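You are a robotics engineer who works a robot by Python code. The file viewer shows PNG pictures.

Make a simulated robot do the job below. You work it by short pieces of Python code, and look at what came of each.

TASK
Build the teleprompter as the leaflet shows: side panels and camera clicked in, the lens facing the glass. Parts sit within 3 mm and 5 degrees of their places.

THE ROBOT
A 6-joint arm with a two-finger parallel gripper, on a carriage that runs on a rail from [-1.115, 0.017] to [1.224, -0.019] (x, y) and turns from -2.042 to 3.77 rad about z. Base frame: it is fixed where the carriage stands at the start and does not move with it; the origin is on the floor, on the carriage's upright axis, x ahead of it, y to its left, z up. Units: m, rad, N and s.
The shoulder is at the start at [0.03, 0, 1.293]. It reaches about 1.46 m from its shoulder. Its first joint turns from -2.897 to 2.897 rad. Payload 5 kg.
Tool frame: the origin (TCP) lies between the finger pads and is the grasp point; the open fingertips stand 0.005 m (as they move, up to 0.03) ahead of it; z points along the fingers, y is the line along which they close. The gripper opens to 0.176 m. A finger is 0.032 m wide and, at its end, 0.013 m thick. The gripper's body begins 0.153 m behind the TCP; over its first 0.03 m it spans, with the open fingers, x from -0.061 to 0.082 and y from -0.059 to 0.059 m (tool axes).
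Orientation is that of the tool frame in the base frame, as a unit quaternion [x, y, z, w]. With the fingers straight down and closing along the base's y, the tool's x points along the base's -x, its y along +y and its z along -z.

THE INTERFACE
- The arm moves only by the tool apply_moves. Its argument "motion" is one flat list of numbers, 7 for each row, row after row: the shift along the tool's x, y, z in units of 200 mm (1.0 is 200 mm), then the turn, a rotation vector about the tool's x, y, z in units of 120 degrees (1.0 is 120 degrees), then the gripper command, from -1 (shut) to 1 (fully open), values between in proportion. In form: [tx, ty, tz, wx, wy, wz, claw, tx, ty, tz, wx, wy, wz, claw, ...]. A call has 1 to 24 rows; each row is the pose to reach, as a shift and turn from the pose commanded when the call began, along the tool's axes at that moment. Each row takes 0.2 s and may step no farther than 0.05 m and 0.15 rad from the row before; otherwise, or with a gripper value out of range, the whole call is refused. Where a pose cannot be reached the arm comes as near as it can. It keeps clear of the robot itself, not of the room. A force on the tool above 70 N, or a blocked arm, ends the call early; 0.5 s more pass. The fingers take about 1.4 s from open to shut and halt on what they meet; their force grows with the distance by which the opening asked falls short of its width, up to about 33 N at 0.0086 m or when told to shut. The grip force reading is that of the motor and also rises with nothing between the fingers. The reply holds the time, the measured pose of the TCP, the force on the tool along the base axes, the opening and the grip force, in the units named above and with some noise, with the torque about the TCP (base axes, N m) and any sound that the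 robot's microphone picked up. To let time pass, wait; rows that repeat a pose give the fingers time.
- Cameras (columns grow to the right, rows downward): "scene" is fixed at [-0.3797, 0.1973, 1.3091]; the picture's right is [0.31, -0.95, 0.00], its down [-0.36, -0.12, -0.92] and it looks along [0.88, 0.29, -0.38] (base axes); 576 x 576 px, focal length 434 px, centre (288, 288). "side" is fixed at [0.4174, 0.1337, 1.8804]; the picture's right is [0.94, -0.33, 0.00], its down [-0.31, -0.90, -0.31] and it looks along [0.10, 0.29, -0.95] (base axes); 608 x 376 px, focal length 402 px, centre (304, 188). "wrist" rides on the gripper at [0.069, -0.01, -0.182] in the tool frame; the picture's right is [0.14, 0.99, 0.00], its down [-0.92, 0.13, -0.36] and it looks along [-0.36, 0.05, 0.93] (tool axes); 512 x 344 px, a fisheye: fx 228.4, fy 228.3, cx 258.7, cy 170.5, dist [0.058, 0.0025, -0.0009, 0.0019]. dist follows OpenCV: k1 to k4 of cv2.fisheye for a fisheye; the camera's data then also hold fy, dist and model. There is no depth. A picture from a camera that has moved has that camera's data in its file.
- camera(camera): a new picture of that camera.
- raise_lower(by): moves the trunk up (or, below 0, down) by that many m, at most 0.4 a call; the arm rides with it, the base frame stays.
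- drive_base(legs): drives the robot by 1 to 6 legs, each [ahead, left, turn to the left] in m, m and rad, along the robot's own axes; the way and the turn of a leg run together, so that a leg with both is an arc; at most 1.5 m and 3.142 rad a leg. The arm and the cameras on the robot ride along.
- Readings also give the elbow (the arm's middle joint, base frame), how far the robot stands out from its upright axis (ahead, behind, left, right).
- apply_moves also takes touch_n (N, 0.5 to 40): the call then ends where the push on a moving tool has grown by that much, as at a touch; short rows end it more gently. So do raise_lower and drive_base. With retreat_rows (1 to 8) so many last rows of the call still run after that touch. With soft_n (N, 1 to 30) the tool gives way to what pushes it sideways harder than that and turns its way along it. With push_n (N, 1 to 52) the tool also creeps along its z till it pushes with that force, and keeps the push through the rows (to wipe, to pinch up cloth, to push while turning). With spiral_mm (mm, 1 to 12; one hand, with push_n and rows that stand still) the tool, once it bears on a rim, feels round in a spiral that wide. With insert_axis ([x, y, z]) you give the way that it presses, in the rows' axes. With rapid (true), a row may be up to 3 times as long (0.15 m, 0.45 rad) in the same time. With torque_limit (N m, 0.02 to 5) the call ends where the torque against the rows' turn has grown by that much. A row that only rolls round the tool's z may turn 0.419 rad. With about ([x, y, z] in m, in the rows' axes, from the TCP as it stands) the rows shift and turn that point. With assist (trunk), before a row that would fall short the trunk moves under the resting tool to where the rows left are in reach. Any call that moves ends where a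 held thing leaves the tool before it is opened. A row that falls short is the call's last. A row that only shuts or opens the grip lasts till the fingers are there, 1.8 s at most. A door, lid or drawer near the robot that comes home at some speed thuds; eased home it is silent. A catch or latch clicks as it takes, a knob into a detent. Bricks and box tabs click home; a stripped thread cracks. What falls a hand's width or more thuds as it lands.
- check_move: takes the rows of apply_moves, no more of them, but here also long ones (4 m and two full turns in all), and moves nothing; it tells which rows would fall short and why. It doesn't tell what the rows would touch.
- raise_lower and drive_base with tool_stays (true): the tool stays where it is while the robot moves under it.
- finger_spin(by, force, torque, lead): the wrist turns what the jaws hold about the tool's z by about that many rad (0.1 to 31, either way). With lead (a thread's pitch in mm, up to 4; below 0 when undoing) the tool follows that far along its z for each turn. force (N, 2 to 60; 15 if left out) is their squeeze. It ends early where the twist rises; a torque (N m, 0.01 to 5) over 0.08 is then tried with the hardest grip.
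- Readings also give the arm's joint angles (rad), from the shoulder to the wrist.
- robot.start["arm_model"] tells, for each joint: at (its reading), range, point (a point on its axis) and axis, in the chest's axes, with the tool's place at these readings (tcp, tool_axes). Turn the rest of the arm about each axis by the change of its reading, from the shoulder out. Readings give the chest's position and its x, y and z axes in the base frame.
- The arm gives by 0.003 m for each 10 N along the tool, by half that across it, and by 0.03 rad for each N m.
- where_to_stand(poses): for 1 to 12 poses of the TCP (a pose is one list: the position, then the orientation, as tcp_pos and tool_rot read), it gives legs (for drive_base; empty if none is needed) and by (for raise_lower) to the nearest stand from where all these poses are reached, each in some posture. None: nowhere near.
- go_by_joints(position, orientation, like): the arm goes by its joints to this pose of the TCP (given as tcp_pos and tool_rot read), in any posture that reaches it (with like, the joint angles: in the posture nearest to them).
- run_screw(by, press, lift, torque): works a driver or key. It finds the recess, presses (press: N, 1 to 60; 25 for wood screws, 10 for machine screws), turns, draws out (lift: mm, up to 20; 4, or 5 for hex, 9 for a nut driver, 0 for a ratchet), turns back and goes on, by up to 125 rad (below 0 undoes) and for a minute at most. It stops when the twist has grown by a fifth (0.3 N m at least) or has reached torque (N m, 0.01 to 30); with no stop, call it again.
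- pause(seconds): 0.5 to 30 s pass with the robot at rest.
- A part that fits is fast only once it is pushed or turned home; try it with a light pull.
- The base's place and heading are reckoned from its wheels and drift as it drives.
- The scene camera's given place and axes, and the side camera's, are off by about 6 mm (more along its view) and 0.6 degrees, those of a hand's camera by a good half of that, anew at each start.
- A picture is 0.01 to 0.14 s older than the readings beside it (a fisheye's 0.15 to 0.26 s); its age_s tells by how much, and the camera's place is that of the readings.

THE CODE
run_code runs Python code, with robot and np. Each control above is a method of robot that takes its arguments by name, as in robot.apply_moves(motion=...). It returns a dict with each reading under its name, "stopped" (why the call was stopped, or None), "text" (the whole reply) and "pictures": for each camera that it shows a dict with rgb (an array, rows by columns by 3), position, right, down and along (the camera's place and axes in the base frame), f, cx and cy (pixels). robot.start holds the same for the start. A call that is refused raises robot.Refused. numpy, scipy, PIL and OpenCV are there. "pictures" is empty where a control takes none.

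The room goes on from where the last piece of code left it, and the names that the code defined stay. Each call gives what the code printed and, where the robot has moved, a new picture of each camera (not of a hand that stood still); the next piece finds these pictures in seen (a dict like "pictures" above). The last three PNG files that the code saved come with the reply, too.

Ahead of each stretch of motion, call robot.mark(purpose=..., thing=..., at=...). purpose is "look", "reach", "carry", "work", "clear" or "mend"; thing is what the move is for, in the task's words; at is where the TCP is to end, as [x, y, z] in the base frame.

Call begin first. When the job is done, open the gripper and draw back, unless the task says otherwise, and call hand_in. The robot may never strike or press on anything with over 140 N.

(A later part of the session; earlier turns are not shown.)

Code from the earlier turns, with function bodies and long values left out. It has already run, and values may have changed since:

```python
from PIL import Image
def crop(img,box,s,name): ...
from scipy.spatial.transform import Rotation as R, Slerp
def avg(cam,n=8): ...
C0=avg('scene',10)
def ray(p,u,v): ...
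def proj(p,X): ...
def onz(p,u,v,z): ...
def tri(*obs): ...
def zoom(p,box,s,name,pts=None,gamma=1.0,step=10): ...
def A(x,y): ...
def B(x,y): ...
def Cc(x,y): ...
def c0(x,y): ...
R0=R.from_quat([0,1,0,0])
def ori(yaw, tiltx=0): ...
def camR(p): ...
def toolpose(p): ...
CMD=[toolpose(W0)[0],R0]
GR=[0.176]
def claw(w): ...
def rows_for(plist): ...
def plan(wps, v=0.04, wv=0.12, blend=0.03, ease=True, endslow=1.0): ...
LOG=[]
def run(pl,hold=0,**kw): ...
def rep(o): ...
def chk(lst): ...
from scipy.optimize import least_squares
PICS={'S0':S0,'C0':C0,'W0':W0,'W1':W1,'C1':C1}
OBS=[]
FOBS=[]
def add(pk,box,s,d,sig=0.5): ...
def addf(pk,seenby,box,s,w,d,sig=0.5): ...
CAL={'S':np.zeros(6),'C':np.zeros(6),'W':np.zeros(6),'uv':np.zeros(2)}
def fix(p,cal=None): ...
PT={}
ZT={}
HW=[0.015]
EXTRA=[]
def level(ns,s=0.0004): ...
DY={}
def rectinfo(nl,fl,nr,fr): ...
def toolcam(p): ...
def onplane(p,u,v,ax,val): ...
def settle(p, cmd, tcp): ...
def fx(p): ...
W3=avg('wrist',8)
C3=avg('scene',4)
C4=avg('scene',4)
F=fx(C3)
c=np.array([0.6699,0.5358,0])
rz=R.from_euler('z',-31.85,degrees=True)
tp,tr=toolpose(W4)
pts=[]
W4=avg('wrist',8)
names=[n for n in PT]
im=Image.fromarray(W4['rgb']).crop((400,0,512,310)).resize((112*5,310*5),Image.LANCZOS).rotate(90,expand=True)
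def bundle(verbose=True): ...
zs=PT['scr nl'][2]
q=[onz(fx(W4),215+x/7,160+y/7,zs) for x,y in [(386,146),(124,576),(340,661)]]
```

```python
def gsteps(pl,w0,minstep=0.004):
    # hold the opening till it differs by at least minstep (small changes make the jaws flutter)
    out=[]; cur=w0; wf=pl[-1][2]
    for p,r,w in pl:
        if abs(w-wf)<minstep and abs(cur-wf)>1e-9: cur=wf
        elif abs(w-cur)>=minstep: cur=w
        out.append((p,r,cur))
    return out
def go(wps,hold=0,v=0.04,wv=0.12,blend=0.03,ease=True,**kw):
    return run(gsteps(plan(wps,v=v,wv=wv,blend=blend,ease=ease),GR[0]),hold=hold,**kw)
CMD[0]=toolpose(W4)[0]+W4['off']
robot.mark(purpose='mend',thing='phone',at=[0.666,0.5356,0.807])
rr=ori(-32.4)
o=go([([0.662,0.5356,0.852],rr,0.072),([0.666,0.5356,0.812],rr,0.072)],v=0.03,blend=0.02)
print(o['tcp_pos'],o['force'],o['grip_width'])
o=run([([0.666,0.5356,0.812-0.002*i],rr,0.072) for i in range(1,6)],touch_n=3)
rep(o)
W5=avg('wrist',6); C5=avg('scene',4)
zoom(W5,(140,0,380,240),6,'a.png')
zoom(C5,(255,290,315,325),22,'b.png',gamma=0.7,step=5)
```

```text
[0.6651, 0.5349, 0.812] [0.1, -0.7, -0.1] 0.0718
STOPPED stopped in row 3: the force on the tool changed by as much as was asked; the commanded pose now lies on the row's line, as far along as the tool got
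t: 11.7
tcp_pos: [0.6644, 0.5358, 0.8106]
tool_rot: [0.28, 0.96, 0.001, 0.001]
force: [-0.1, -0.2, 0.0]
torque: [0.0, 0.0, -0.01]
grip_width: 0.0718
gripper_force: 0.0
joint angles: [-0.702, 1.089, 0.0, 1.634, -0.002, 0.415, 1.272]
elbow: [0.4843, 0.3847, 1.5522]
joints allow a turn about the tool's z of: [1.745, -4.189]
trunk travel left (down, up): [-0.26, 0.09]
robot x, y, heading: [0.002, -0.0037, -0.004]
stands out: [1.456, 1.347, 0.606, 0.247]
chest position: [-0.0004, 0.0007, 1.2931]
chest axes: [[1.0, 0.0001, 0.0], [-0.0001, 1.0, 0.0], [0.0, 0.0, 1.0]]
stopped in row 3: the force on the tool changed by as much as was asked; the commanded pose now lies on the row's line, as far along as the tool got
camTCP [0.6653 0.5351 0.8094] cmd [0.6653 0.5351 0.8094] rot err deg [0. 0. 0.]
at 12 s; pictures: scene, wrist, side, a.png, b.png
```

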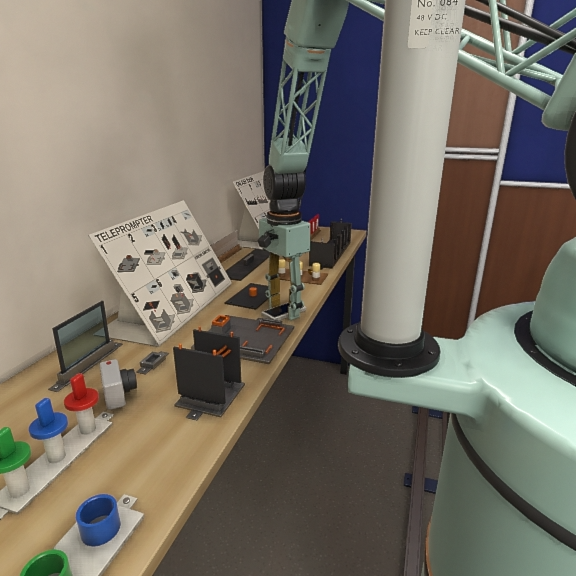

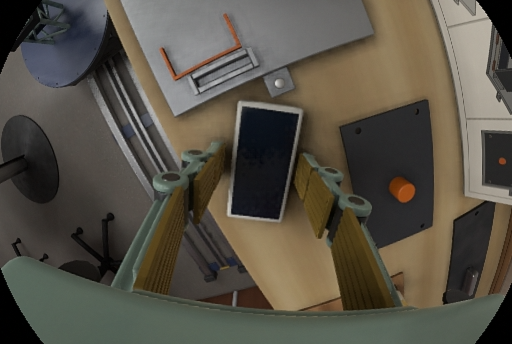

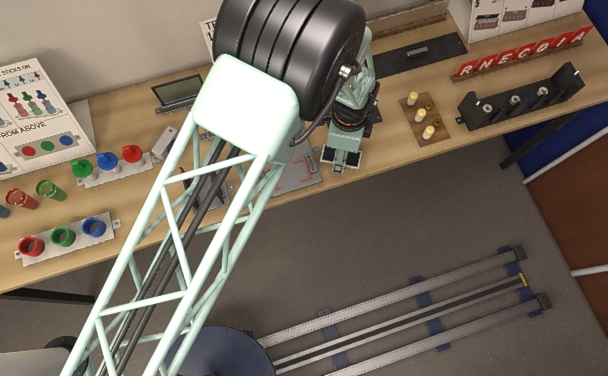

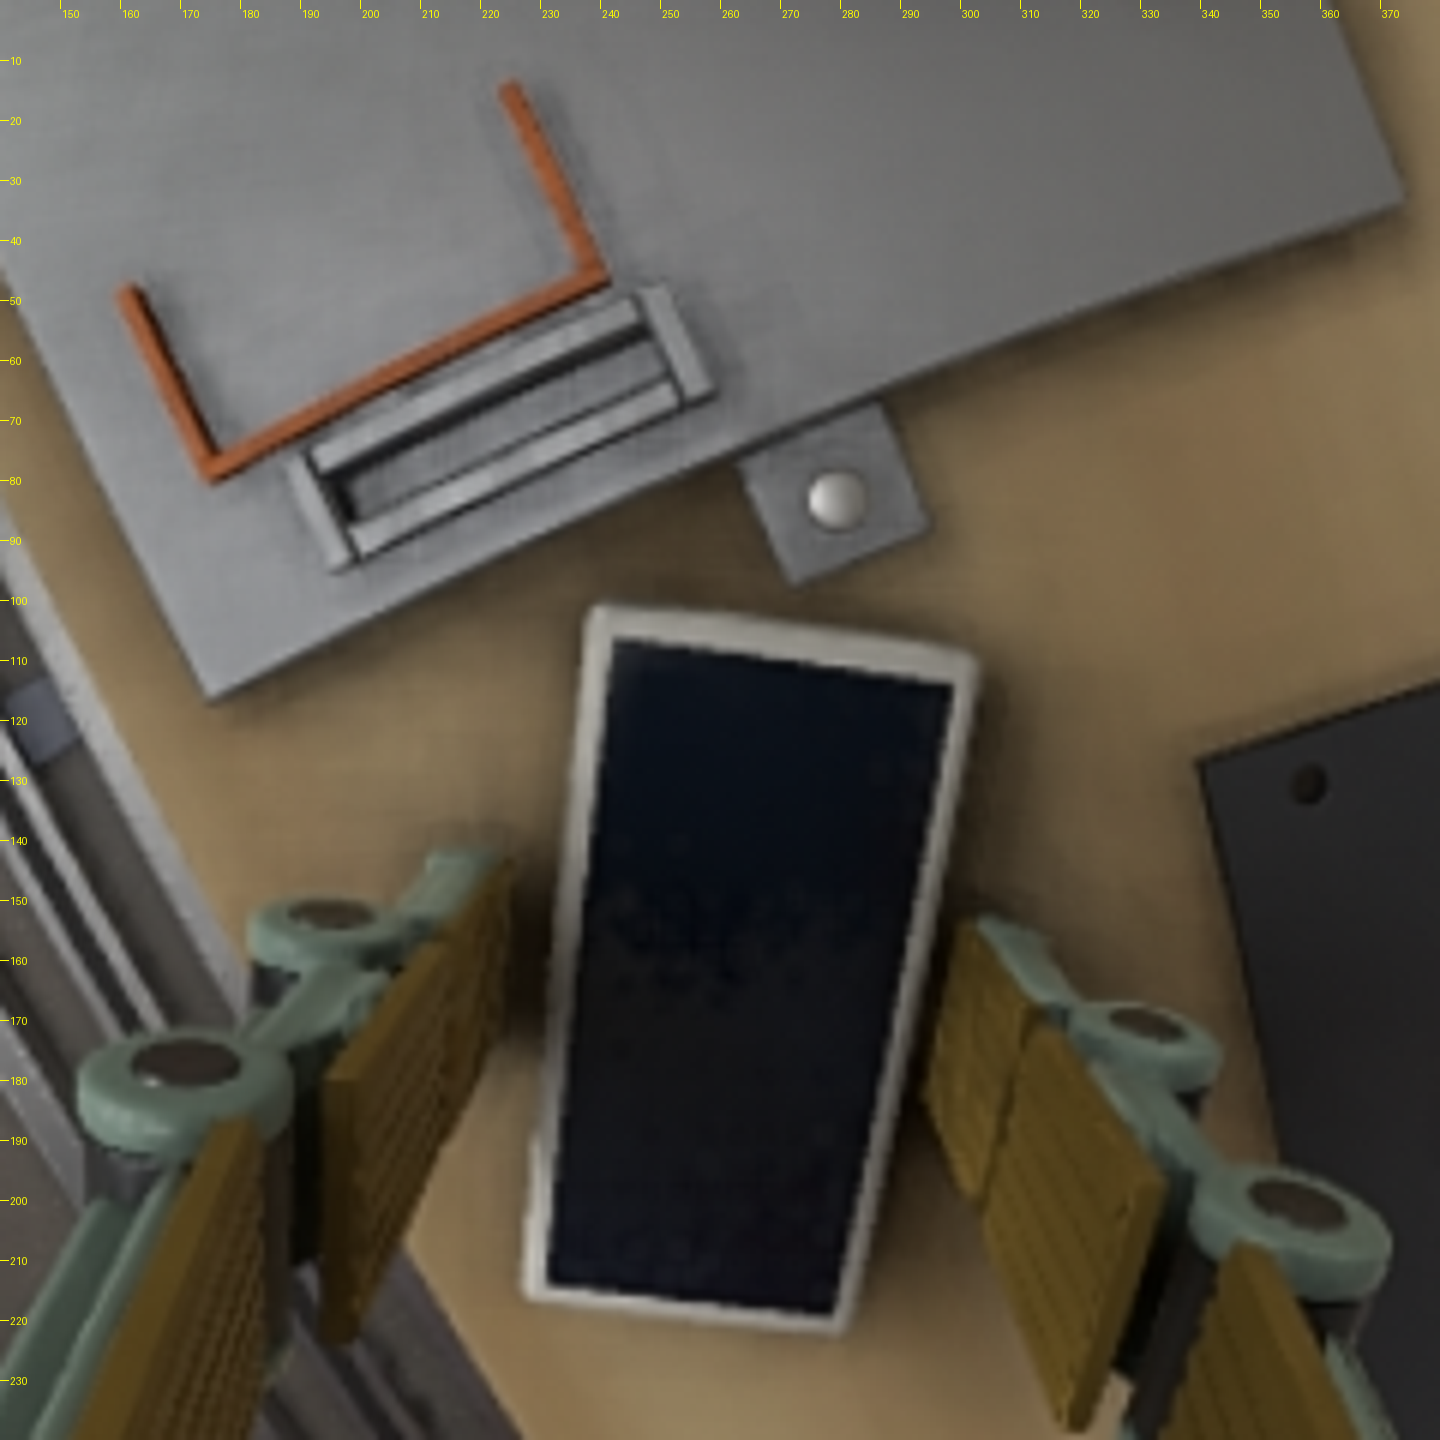

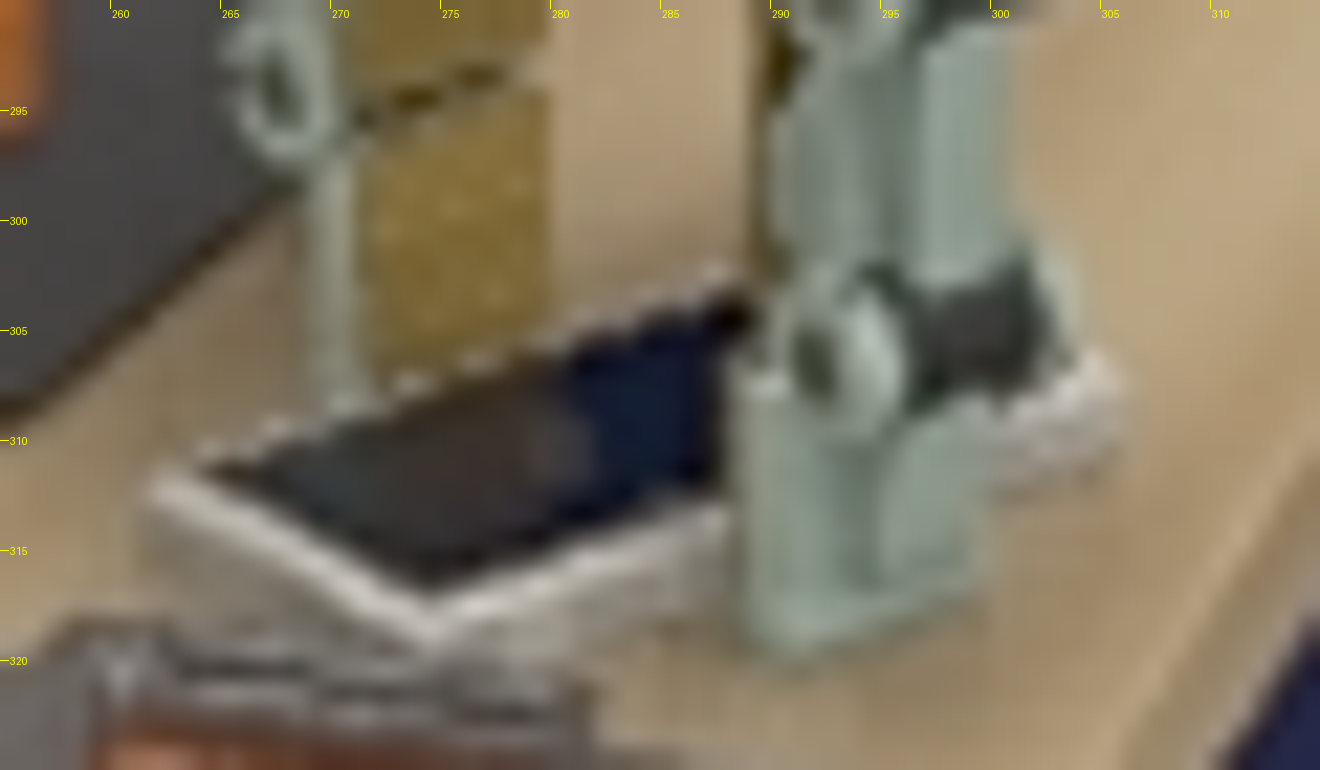

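```python
def resect(p,box,s,d,rot=False,sig=0.001):
    X=np.array([PT[n] for n in d]); UV=np.array([[box[0]+x/s,box[1]+y/s] for x,y in d.values()]); q0=fix(p)
    def f(x):
        q=dict(q0); q['position']=q0['position']+x
        return np.r_[((proj(q,X)-UV)/0.35).ravel(),x/sig]
    s_=least_squares(f,np.zeros(3),x_scale=0.001); p['off']=s_.x
    print('off',(s_.x*1000).round(1),'res px',(s_.fun[:-3]*0.35).round(1)); return toolpose(p)[0]+s_.x
d5={'base near-right':(210,703),'base far-right':(1407,201),'base screwR':(838,500),'trayR near tip':(127,288),'trayR far tip':(510,84),'trayR near':(214,468),'trayR far':(597,272),'lid nl':(1195,762),'hole nl':(1309,784)}
t5=resect(W5,(140,0),6,d5); print(t5, np.degrees((toolpose(W5)[1]*ori(-32.4).inv()).as_rotvec()).round(2))
q=[onz(fx(W5),140+x/6,y/6,0.7913) for x,y in [(613,637),(955,684),(544,1283),(833,1318)]]
rectinfo(*q)
def prof(p,a,b,n=200):
    from scipy.ndimage import map_coordinates
    X=np.linspace(a,b,n); uv=proj(p,X); g=p['rgb'].astype(float)
    return X,np.stack([map_coordinates(g[...,k],[uv[:,1]-0.5,uv[:,0]-0.5],order=1) for k in range(3)],1)
c=np.mean(q,0); rz=R.from_euler('z',-32.4,degrees=True)
X,v=prof(fx(W5),c+rz.apply([-0.04,-0.034,0]),c+rz.apply([-0.04,0.034,0]),137)
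print([(round(-34+i*0.5,1),int(v[i,2])) for i in list(range(4,24))+list(range(113,133))])
```

```text
off [-0.2  0.1 -0.1] res px [ 0.1 -0.5  0.2  0.3 -0.1  0.1 -0.1 -0.1 -0.  -0.   0.  -0.2 -0.1  0.2
  0.3 -0.  -0.2  0.2]
[0.66509889 0.53528731 0.80927783] [ 0.07 -0.3  -0.06]
centre [0.6664 0.5359 0.7913] len 0.1074 0.0496 yaw -32.07 -32.18
[(-32.0, 68), (-31.5, 67), (-31.0, 66), (-30.5, 64), (-30.0, 64), (-29.5, 69), (-29.0, 89), (-28.5, 124), (-28.0, 143), (-27.5, 155), (-27.0, 156), (-26.5, 155), (-26.0, 148), (-25.5, 131), (-25.0, 104), (-24.5, 68), (-24.0, 29), (-23.5, 27), (-23.0, 26), (-22.5, 27), (22.5, 22), (23.0, 21), (23.5, 21), (24.0, 30), (24.5, 49), (25.0, 84), (25.5, 121), (26.0, 114), (26.5, 104), (27.0, 94), (27.5, 79), (28.0, 54), (28.5, 36), (29.0, 25), (29.5, 22), (30.0, 23), (30.5, 24), (31.0, 25), (31.5, 27), (32.0, 30)]
at 12 s; pictures: none, as the robot has not moved
```

```python
CMD[0]=np.array([0.6651,0.5353,0.8095]); CMD[1]=ori(-32.4)
rr=ori(-32.1); p=np.array([0.6664,0.5359,0.8103])
o=run([(p,rr,0.072),(p,rr,0.0)],hold=2); print(o['text'][:260])
W6=avg('wrist',4)
o=run([(p+[0,0,z],rr,0.0) for z in (0.002,0.005,0.009,0.012)],hold=2); rep(o)
W7=avg('wrist',6); C7=avg('scene',4)
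zoom(W6,(185,90,345,240),7,'a.png',gamma=0.7); zoom(W7,(185,90,345,240),7,'b.png',gamma=0.7)
zoom(C7,(255,285,315,325),20,'c.png',gamma=0.7,step=5)
```

```text
t: 13.0
tcp_pos: [0.6667, 0.5358, 0.8105]
tool_rot: [0.28, 0.96, 0.001, 0.001]
force: [1.0, -1.3, 0.0]
mean force: [-0.12, 0.55, 0.17]
torque: [-0.04, -0.01, -0.01]
grip_width: 0.0582
gripper_force: 32.2
joint angles: [-0.7, 1.089, 0.0, 1.63, -0.002, 0.419, 1.
t: 14.3
tcp_pos: [0.6679, 0.5376, 0.822]
tool_rot: [0.28, 0.96, 0.001, 0.001]
force: [-0.4, -0.4, -0.3]
mean force: [-0.38, -0.1, -0.8]
torque: [-0.02, -0.01, 0.02]
grip_width: 0.0582
gripper_force: 32.4
joint angles: [-0.7, 1.073, 0.0, 1.634, -0.002, 0.431, 1.271]
elbow: [0.4839, 0.3837, 1.5636]
joints allow a turn about the tool's z of: [1.745, -4.189]
trunk travel left (down, up): [-0.26, 0.09]
robot x, y, heading: [0.002, -0.0037, -0.004]
stands out: [1.456, 1.347, 0.607, 0.247]
chest position: [-0.0003, 0.0007, 1.2931]
chest axes: [[1.0, 0.0, -0.0001], [0.0, 1.0, 0.0], [0.0001, 0.0, 1.0]]
camTCP [0.6671 0.5367 0.8228] cmd [0.6664 0.5359 0.8223] rot err deg [ 0.01 -0.26 -0.44]
at 14 s; pictures: scene, wrist, side, a.png, b.png, c.png
```

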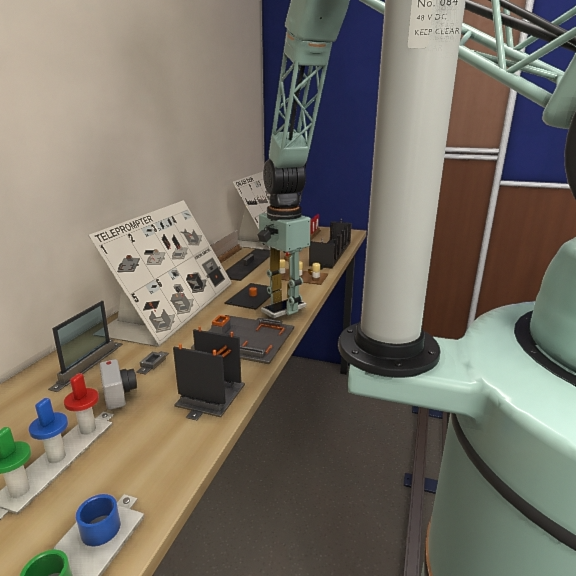

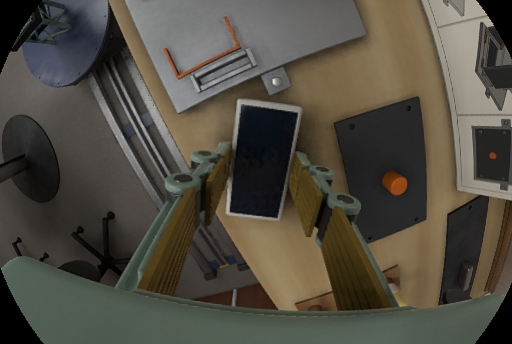

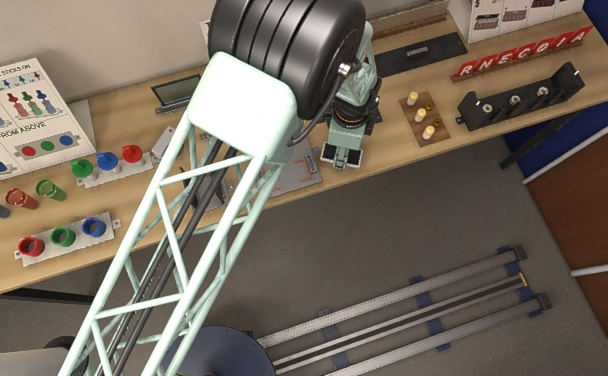

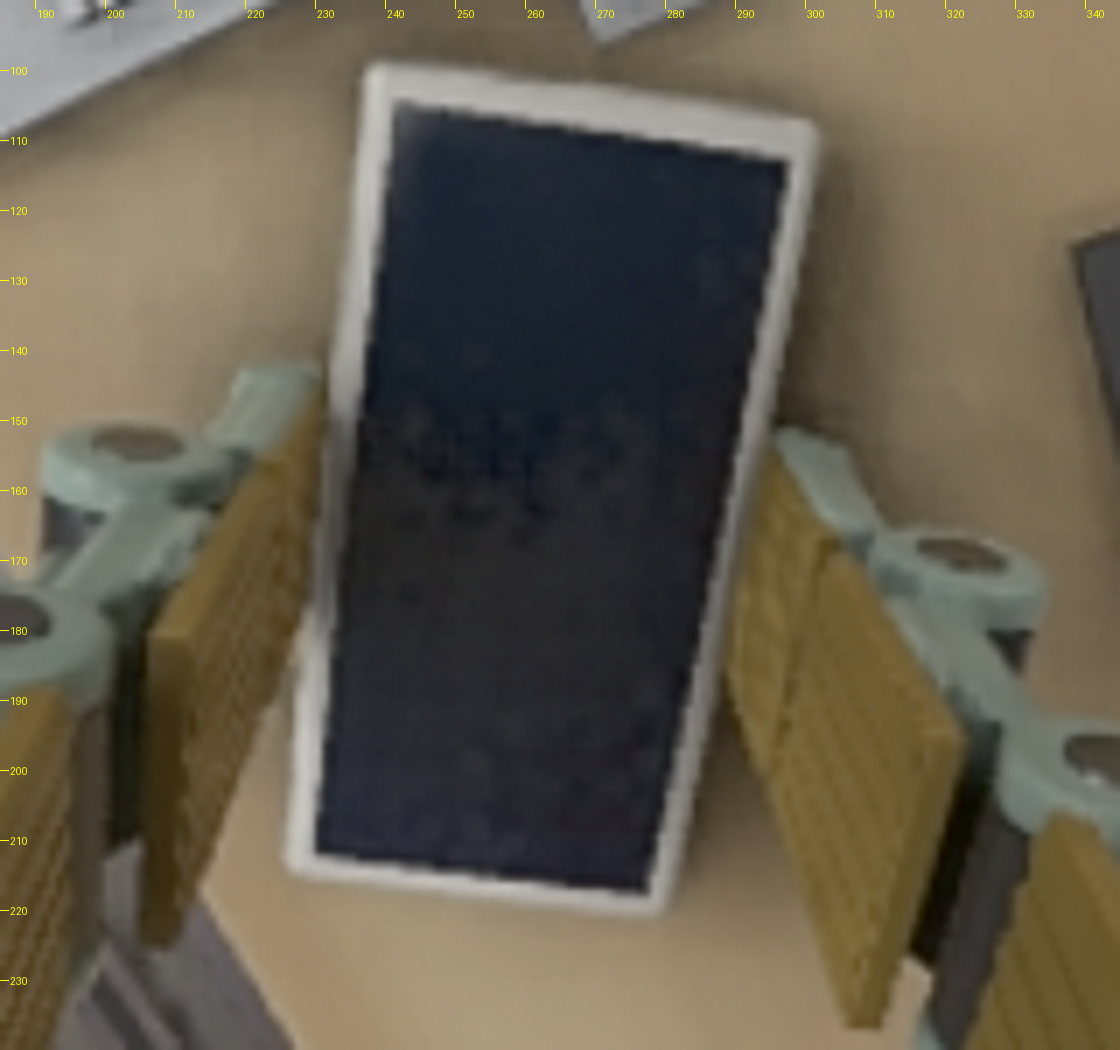

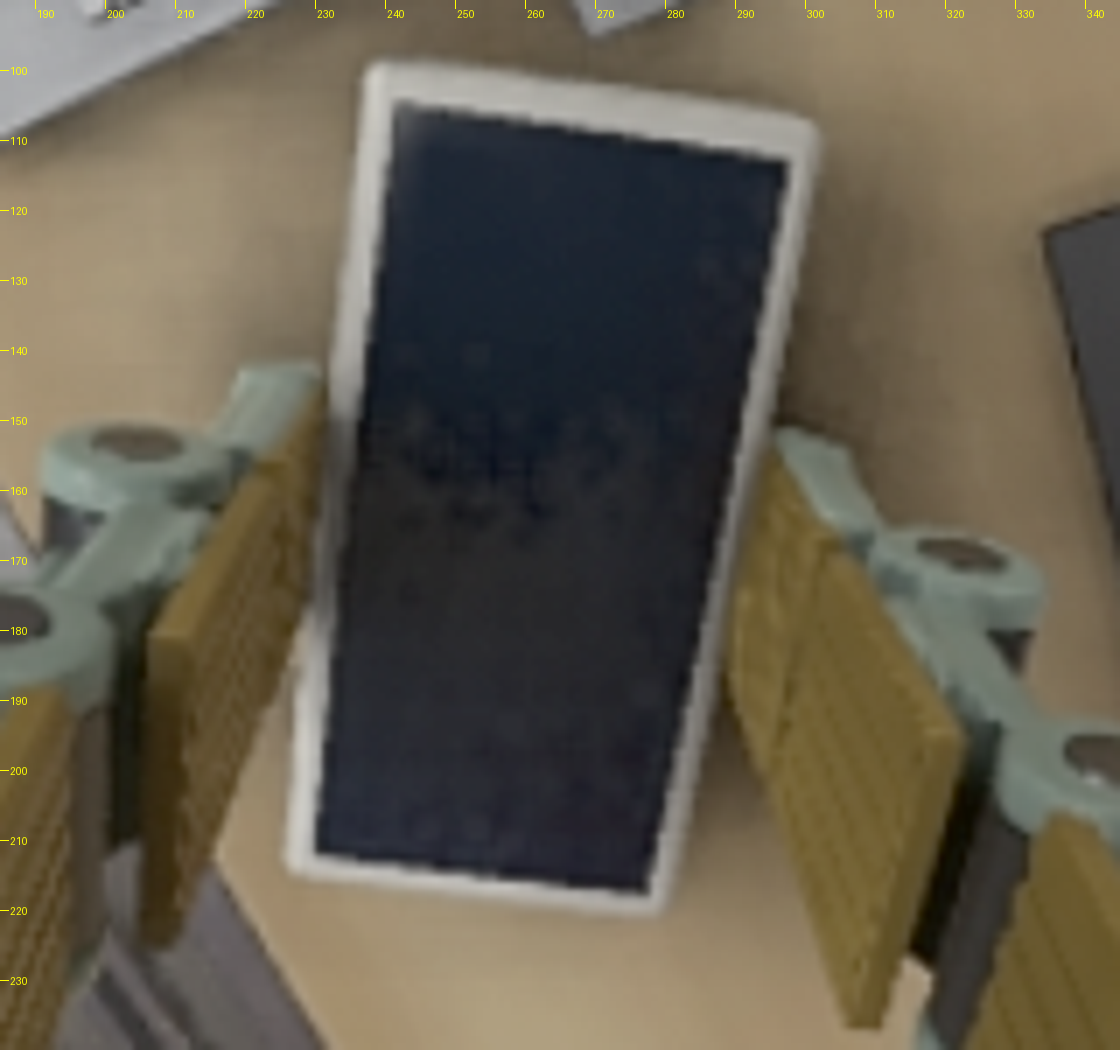

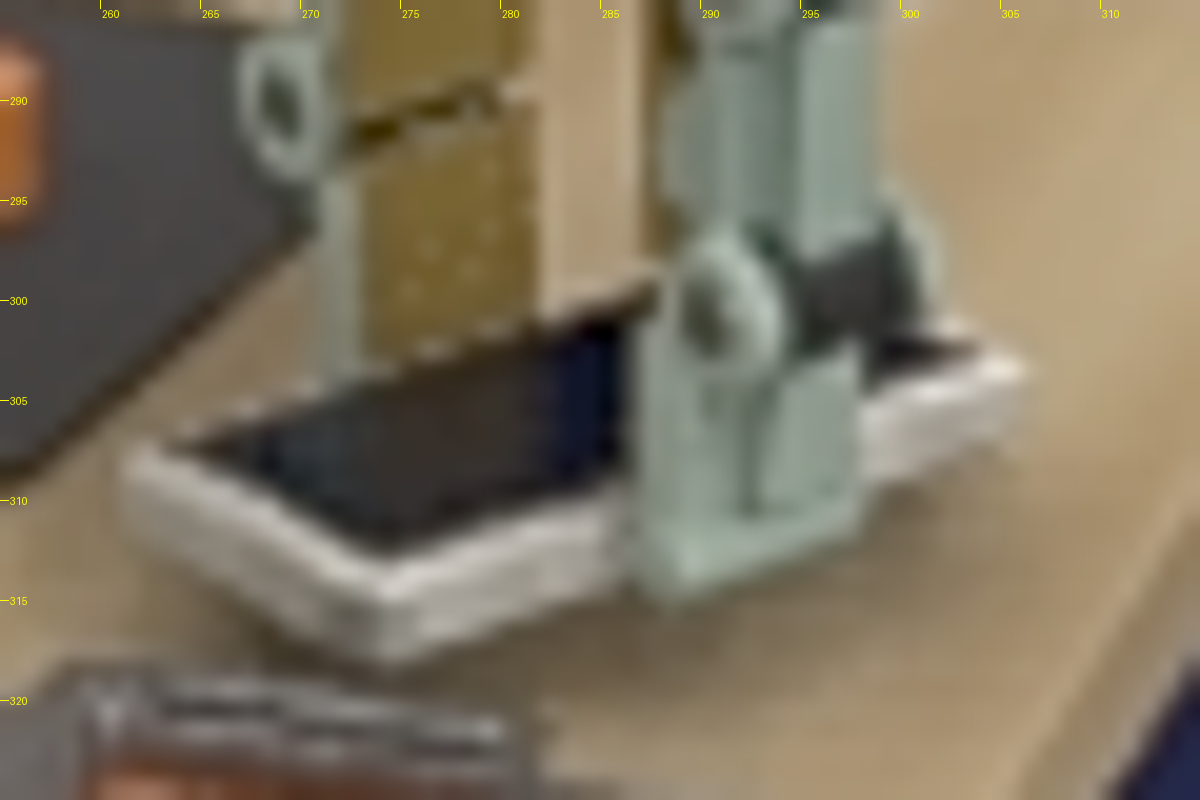

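```python
T=toolcam(W7); q=[onplane(T,185+x/7,90+y/7,2,0.019) for x,y in [(393,100),(792,160),(313,853),(650,896)]]
print(np.round(q,4),np.mean(q,0).round(4)); rectinfo(*q)
CMD[1]=R.from_rotvec(np.radians([0.03,-0.27,-0.06]))*CMD[1]; CMD[0]=CMD[0]+[0.0004,0.0003,0]
robot.mark(purpose='carry',thing='phone',at=[0.4986,0.5333,0.815])
o=go([([0.662,0.5358,0.850],ori(-30),0.0),([0.503,0.5333,0.852],ori(-1.5),0.0),([0.4986,0.5333,0.826],ori(-0.88),0.0)],v=0.02,blend=0.022,hold=1)
rep(o)
W8=settle(avg('wrist',8),CMD[0],o['tcp_pos']); C8=avg('scene',4)
names=[n for n in PT]
zoom(W8,(190,50,420,260),6,'a.png',pts=proj(fx(W8),np.array([PT[n] for n in names])),gamma=0.8)
zoom(W8,(0,0,512,344),3,'b.png',step=20)
zoom(C8,(200,290,300,370),10,'c.png',gamma=0.8)
```

```text
[[ 0.0541 -0.0251  0.019 ]
 [ 0.054   0.0247  0.019 ]
 [-0.0527 -0.0246  0.019 ]
 [-0.053   0.0251  0.019 ]] [0.0006 0.     0.019 ]
centre [0.0006 0.     0.019 ] len 0.1069 0.0497 yaw 179.73 0.21
t: 17.6
tcp_pos: [0.4982, 0.5348, 0.8278]
tool_rot: [0.014, 1.0, 0.002, -0.002]
force: [0.0, -0.2, -1.5]
torque: [0.03, -0.04, 0.05]
grip_width: 0.0582
gripper_force: 31.7
joint angles: [-0.848, 0.993, 0.0, 1.941, 0.023, 0.208, 0.852]
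elbow: [0.4062, 0.4281, 1.6077]
joints allow a turn about the tool's z of: [2.094, -3.84]
trunk travel left (down, up): [-0.26, 0.09]
robot x, y, heading: [0.002, -0.0037, -0.004]
stands out: [1.456, 1.347, 0.601, 0.247]
chest position: [-0.0003, 0.0008, 1.2931]
chest axes: [[1.0, 0.0, -0.0001], [0.0, 1.0, -0.0001], [0.0001, 0.0001, 1.0]]
camTCP [0.4988 0.5352 0.8264] cmd [0.4986 0.5333 0.826 ] rot err deg [ 0.08  0.16 -0.52]
at 18 s; pictures: scene, wrist, side, a.png, b.png, c.png
```

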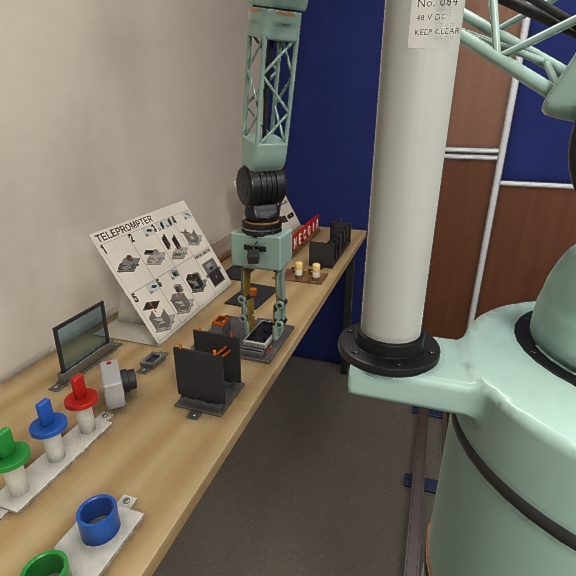

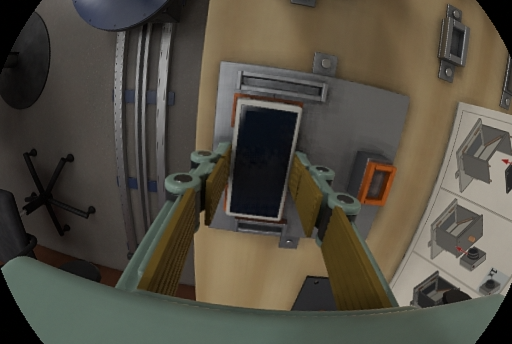

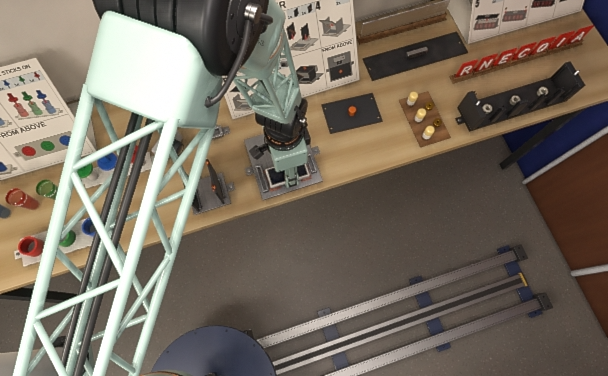

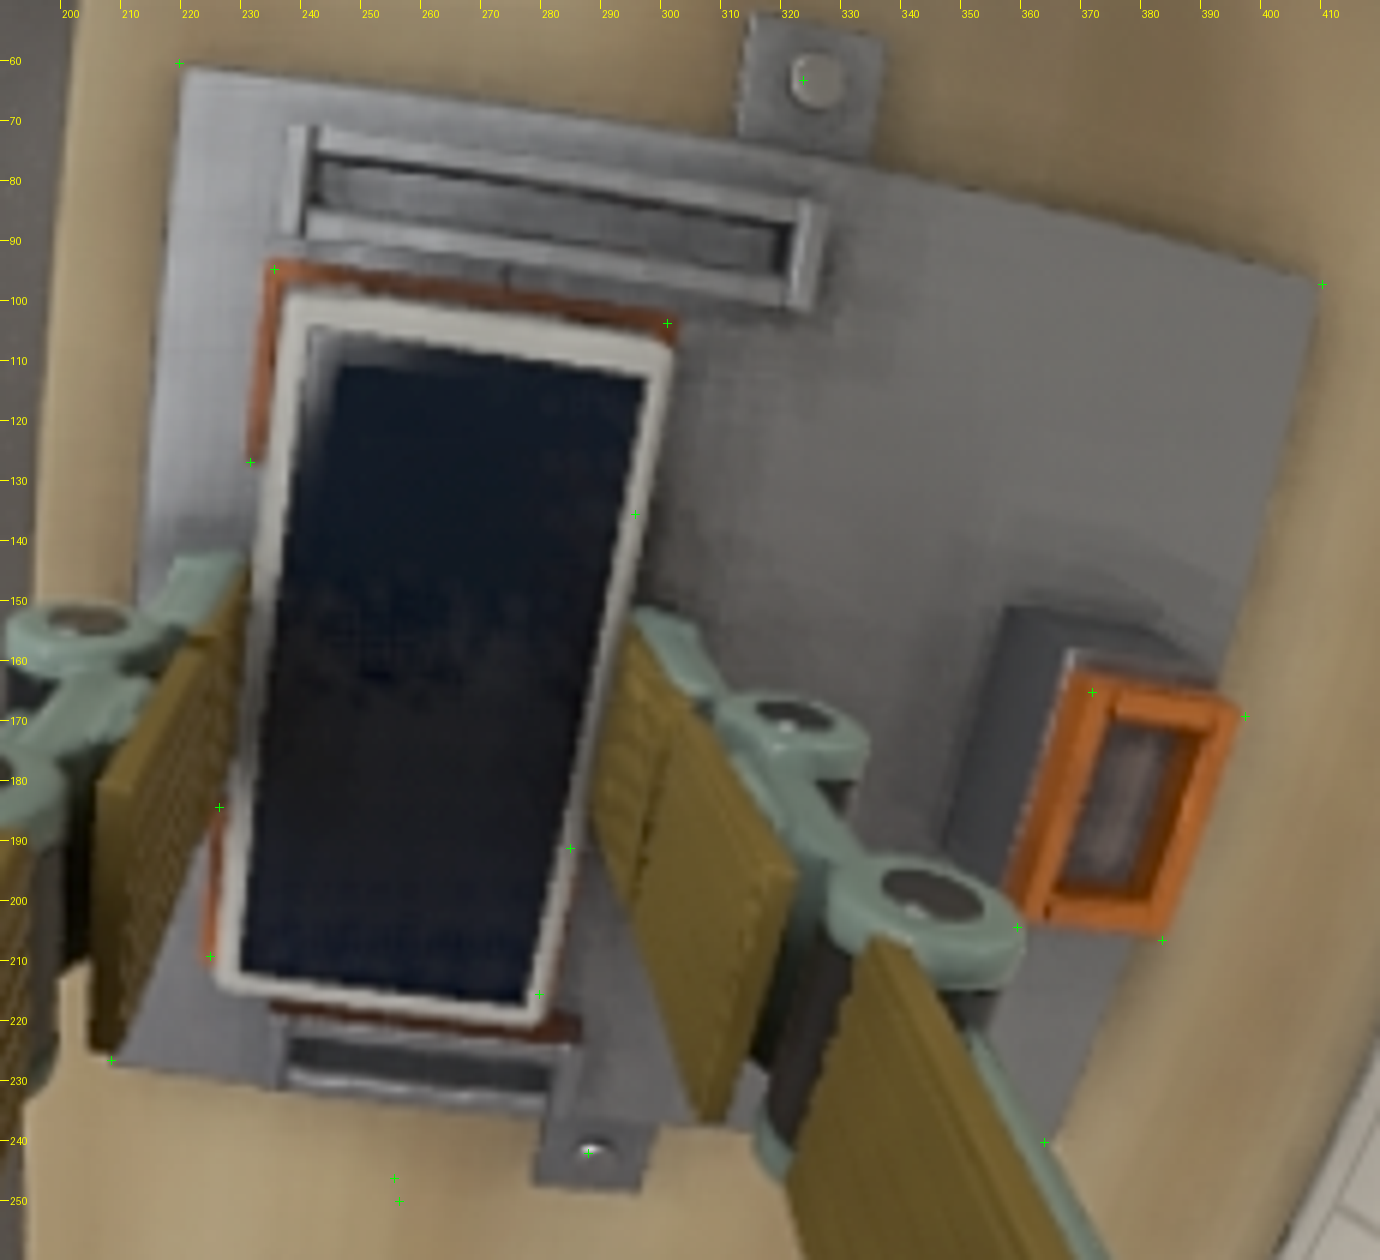

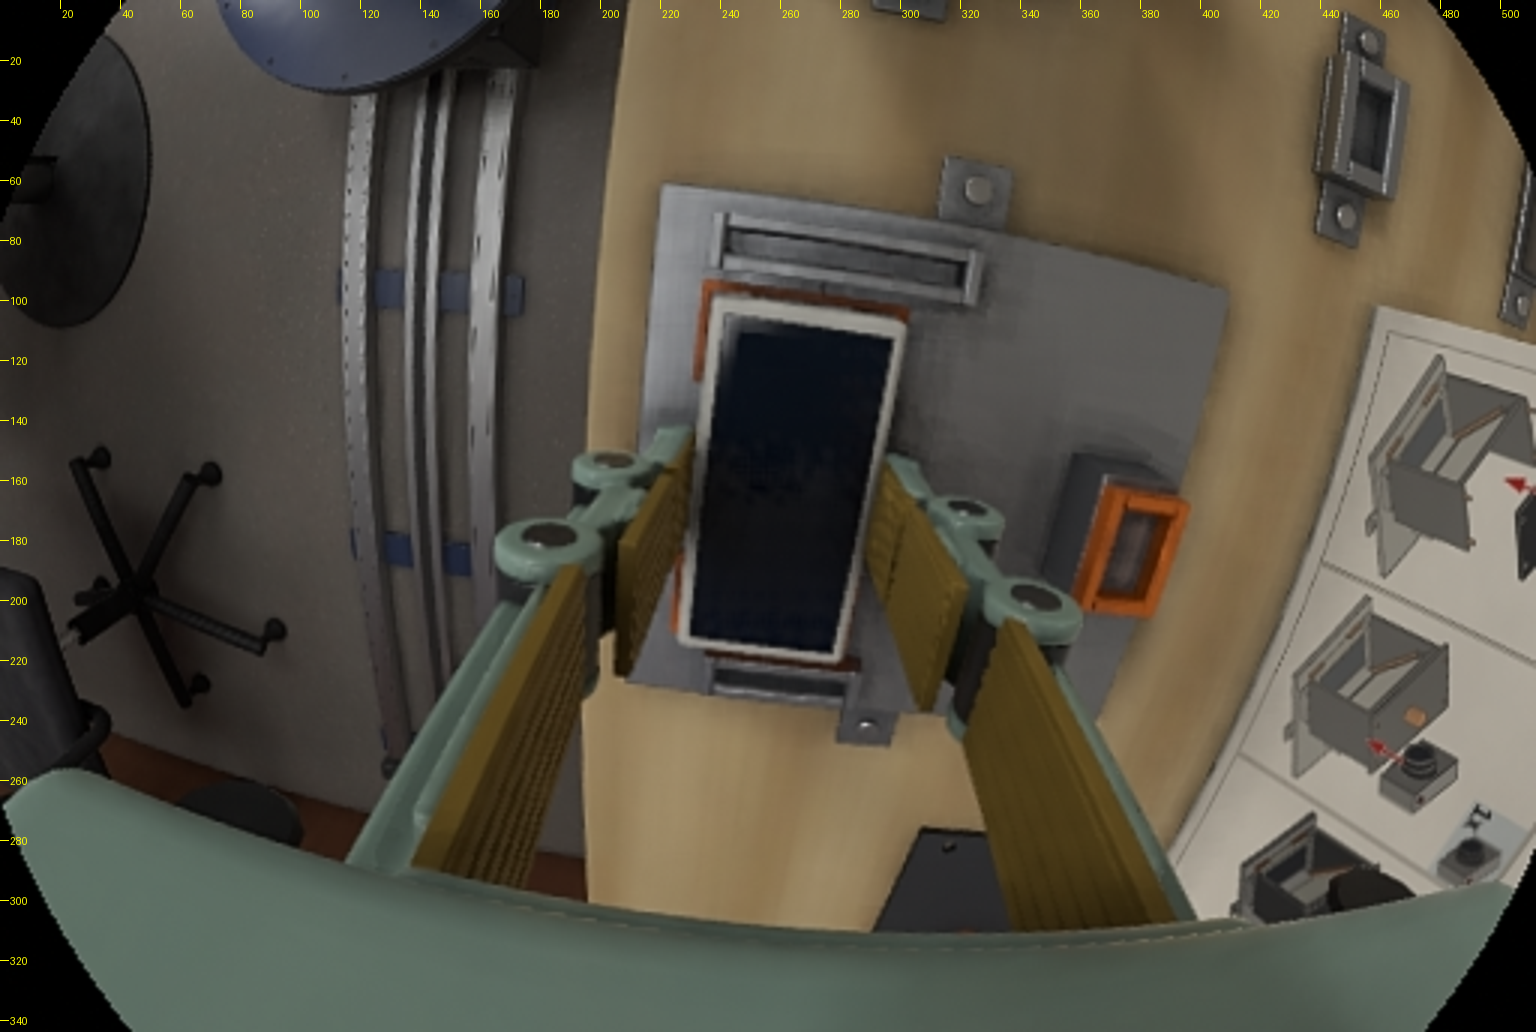

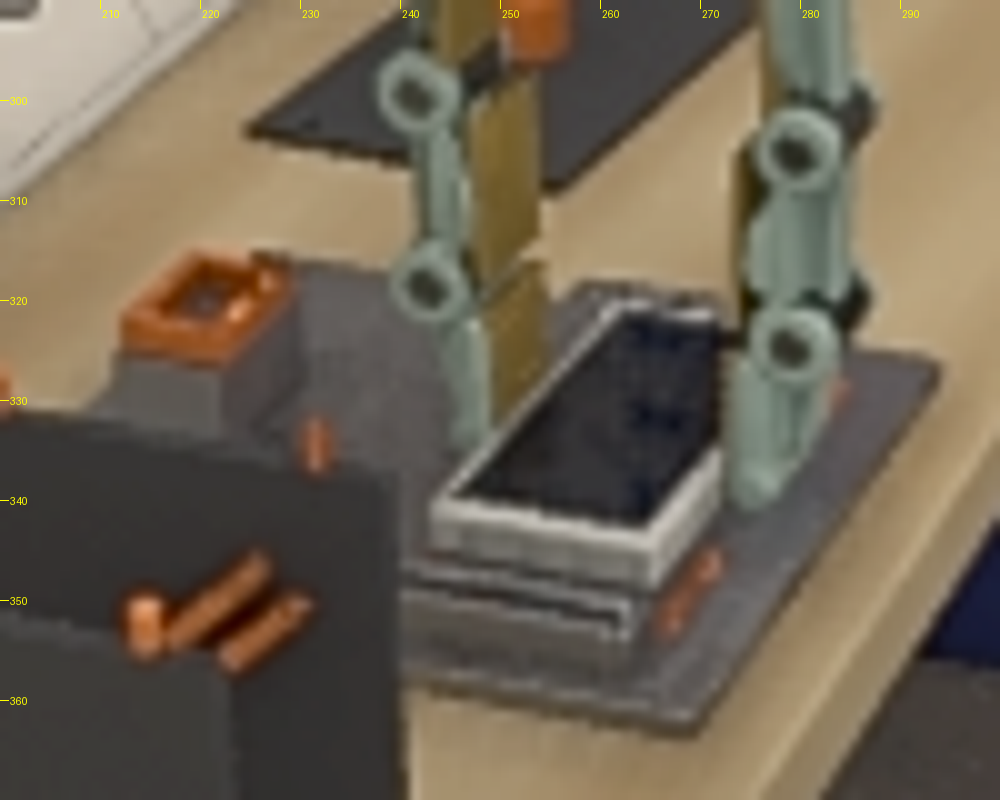

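```python
PICS['W8']=W8; W8['sig']=0.0007; PICS['W5']=W5; W5['sig']=0.0008; add('W5',(140,0),6,d5,0.35)
add('W8',(190,50),6,{'base near-left':(184,67),'base far-left':(1320,279),'base screwL':(817,81),'base screwR':(594,1154),'trayL near':(275,268),'trayL near tip':(254,460),'trayL far':(667,323),
 'shoe fl':(1243,710),'shoe fr':(1164,935),'shoe nl':(1092,681),
 'sL on':(290,124),'sL of':(829,203),'sL in':(279,238),'sL if':(810,312)},0.4)
add('W4',(190,0),7,{'sL on':(195,73),'sL of':(760,38),'sL in':(197,181),'sL if':(770,147)},0.5)
add('W8',(0,0),3,{'leaf bl':(1376,306),'sock screwL':(1370,42),'sock screwR':(1346,216),'glass screwR':(1521,304)},0.6)
add('S0',(140,110),7,{'sock screwR':(603,143)},0.5)
add('W2',(140,0),6,{'sR in':(288,440),'sR if':(661,274),'sR on':(338,546),'sR of':(706,378)},0.4)
add('W5',(140,0),6,{'sR in':(284,459),'sR if':(667,283),'sR on':(333,572),'sR of':(716,390)},0.4)
add('W1',(170,10),7,{'sR in':(214,433),'sR if':(541,300),'sR on':(255,531),'sR of':(581,388)},0.4)
add('C0',(160,270),7,{'sL on':(724,580)},0.7)
level(['sL on','sL of','sL in','sL if','sR on','sR of','sR in','sR if'],0.0003); level(['shoe nl','shoe nr','shoe fl','shoe fr'],0.0004)
bundle(['tray','base','shoe','sL','sR'])
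rectinfo('trayL near','trayL far','trayR near','trayR far'); rectinfo('base near-left','base far-left','base near-right','base far-right')
rectinfo('sL on','sL of','sL in','sL if'); rectinfo('sR in','sR if','sR on','sR of'); rectinfo('shoe nl','shoe fl','shoe nr','shoe fr')
tp,tr=toolpose(W8); tp=tp+W8['off']; print('tcp',tp.round(4))
q=[onz(fx(W8),185+x/7,90+y/7,tp[2]-0.019) for x,y in [(393,100),(792,160),(313,853),(650,896)]]; rectinfo(*q)
```

```text
S [-0.6 -1.6 -8.6] [ 0.21 -0.37  0.09]
C [ 3.3 -1.7  0.5] [-0.09  0.53 -0.08]
W [-1.4 -4.2  0.8] [ 0.13 -0.12 -0.24]
W sd [0.3 0.7 2. ] [0.11 0.06 0.07] off {'W0': [-0.1, -0.0, -0.0], 'W1': [0.0, -0.4, 0.0], 'W2': [-0.2, -0.0, 0.1], 'W3': [0.1, 0.3, -0.2], 'W4': [1.0, 1.6, 0.2], 'W8': [0.3, -0.2, 0.5], 'W5': [-0.2, 0.2, -0.2]}
hw 0.0156 zt {0.085: 0.0276, 0.176: 0.005, 0.074: 0.0282, 0.044: 0.0288} dy {0.085: 0.0027, 0.176: 0.0002, 0.074: 0.0005, 0.044: 0.0003} rms {'S0': 0.3, 'C0': 0.32, 'W0': 0.31, 'W1': 0.24, 'W2': 0.16, 'W3': 0.14, 'W4': 0.3, 'W8': 0.28, 'W5': 0.16}
finger rms 0.37
bad [('lid nl', 'S0', [-0.9, 0.6])]
base near-left [0.4063 0.4848 0.7843] [0.9 0.6 2. ]
base near-right [0.5892 0.4825 0.7843] [0.6 0.5 2. ]
base far-right [0.5919 0.6813 0.7843] [0.6 0.6 2. ]
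shoe nl [0.4797 0.6358 0.8197] [0.9 0.8 2.2]
shoe fl [0.4803 0.6653 0.8199] [0.8 0.9 2.2]
shoe fr [0.5217 0.664  0.82  ] [0.8 0.9 2.2]
shoe nr [0.521  0.6347 0.8199] [0.8 0.8 2.2]
base screwR [0.6033 0.5812 0.7816] [0.6 0.4 2.1]
trayR near tip [0.5287 0.5017 0.7894] [0.7 0.4 1.9]
trayR far tip [0.5294 0.5637 0.7893] [0.7 0.4 1.9]
trayR near [0.5592 0.5017 0.7895] [0.6 0.4 2. ]
trayR far [0.5599 0.5631 0.7897] [0.6 0.4 2. ]
base far-left [0.4086 0.6849 0.7842] [0.9 0.9 2. ]
base screwL [0.3952 0.5851 0.7813] [0.9 0.7 2.2]
trayL near [0.4369 0.5032 0.7895] [0.8 0.5 2. ]
trayL far [0.4379 0.5651 0.7895] [0.8 0.6 2. ]
trayL near tip [0.4678 0.5024 0.7896] [0.7 0.5 2. ]
trayL far tip [0.4688 0.5649 0.7897] [0.8 0.6 2. ]
sL on [0.415  0.504  0.7984] [0.8 0.6 2.2]
sL of [0.4158 0.5854 0.7984] [0.9 0.7 2.2]
sL in [0.4319 0.5038 0.7984] [0.8 0.6 2.2]
sL if [0.4326 0.5854 0.7984] [0.8 0.7 2.2]
sR in [0.5648 0.514  0.7984] [0.7 0.5 2.2]
sR if [0.5669 0.571  0.7984] [0.7 0.4 2.2]
sR on [0.582  0.5134 0.7984] [0.6 0.5 2.2]
sR of [0.5828 0.5708 0.7984] [0.6 0.4 2.2]
centre [0.4984 0.5333 0.7896] len 0.1221 0.0617 yaw -0.84 -0.78
centre [0.499  0.5833 0.7843] len 0.1832 0.1995 yaw -0.93 -0.73
centre [0.4238 0.5447 0.7984] len 0.0169 0.0815 yaw -0.49 -0.52
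centre [0.5741 0.5423 0.7984] len 0.0165 0.0572 yaw -1.22 -1.5
centre [0.5007 0.65   0.8199] len 0.0414 0.0294 yaw -1.6 -1.25
tcp [0.4989 0.534  0.8271]
centre [0.4981 0.534  0.8081] len 0.107 0.0498 yaw -1.15 -1.64
at 18 s; pictures: none, as the robot has not moved
```

```python
CMD[0]=np.array([0.4989,0.5340,0.8268])
def stopfix(p_line):
    # after a touch stop the commanded pose lies on the row's line
    a,b,r=p_line; a=np.array(a,float); b=np.array(b,float); u=(b-a)/np.linalg.norm(b-a)
    m=(CMD[0]+np.array(LOG[-1]['tcp_pos']))/2; CMD[0]=a+u*((m-a)@u); CMD[1]=r
rr=ori(-0.35); xy=[0.4992,0.5333]
o=run([(xy+[z],rr,0.0) for z in (0.8245,0.8215,0.8185,0.816,0.814,0.812)],touch_n=4)
if o['stopped']: stopfix((xy+[0.83],xy+[0.80],rr))
rep(o)
W9=avg('wrist',6); C9=avg('scene',4)
zoom(W9,(190,50,420,260),6,'a.png',gamma=0.8)
zoom(C9,(200,290,300,370),10,'c.png',gamma=0.8)
```

```text
STOPPED stopped in row 4: the force on the tool changed by as much as was asked; the commanded pose now lies on the row's line, as far along as the tool got
t: 18.9
tcp_pos: [0.4987, 0.5333, 0.8187]
tool_rot: [0.009, 1.0, 0.003, -0.001]
force: [-1.2, 4.4, -1.3]
torque: [0.14, 0.11, -0.28]
grip_width: 0.0582
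gripper_force: 32.6
joint angles: [-0.846, 1.004, 0.0, 1.939, 0.024, 0.197, 0.84]
elbow: [0.4109, 0.4285, 1.6036]
joints allow a turn about the tool's z of: [2.094, -3.84]
trunk travel left (down, up): [-0.26, 0.09]
robot x, y, heading: [0.002, -0.0037, -0.004]
stands out: [1.456, 1.347, 0.6, 0.247]
chest position: [-0.0004, 0.0009, 1.2931]
chest axes: [[1.0, 0.0, 0.0], [0.0, 1.0, -0.0002], [0.0, 0.0002, 1.0]]
stopped in row 4: the force on the tool changed by as much as was asked; the commanded pose now lies on the row's line, as far along as the tool got
camTCP [0.4989 0.5327 0.8185] cmd [0.4992 0.5333 0.8186] rot err deg [ 0.16  0.1  -0.55]
at 19 s; pictures: scene, wrist, side, a.png, c.png
```

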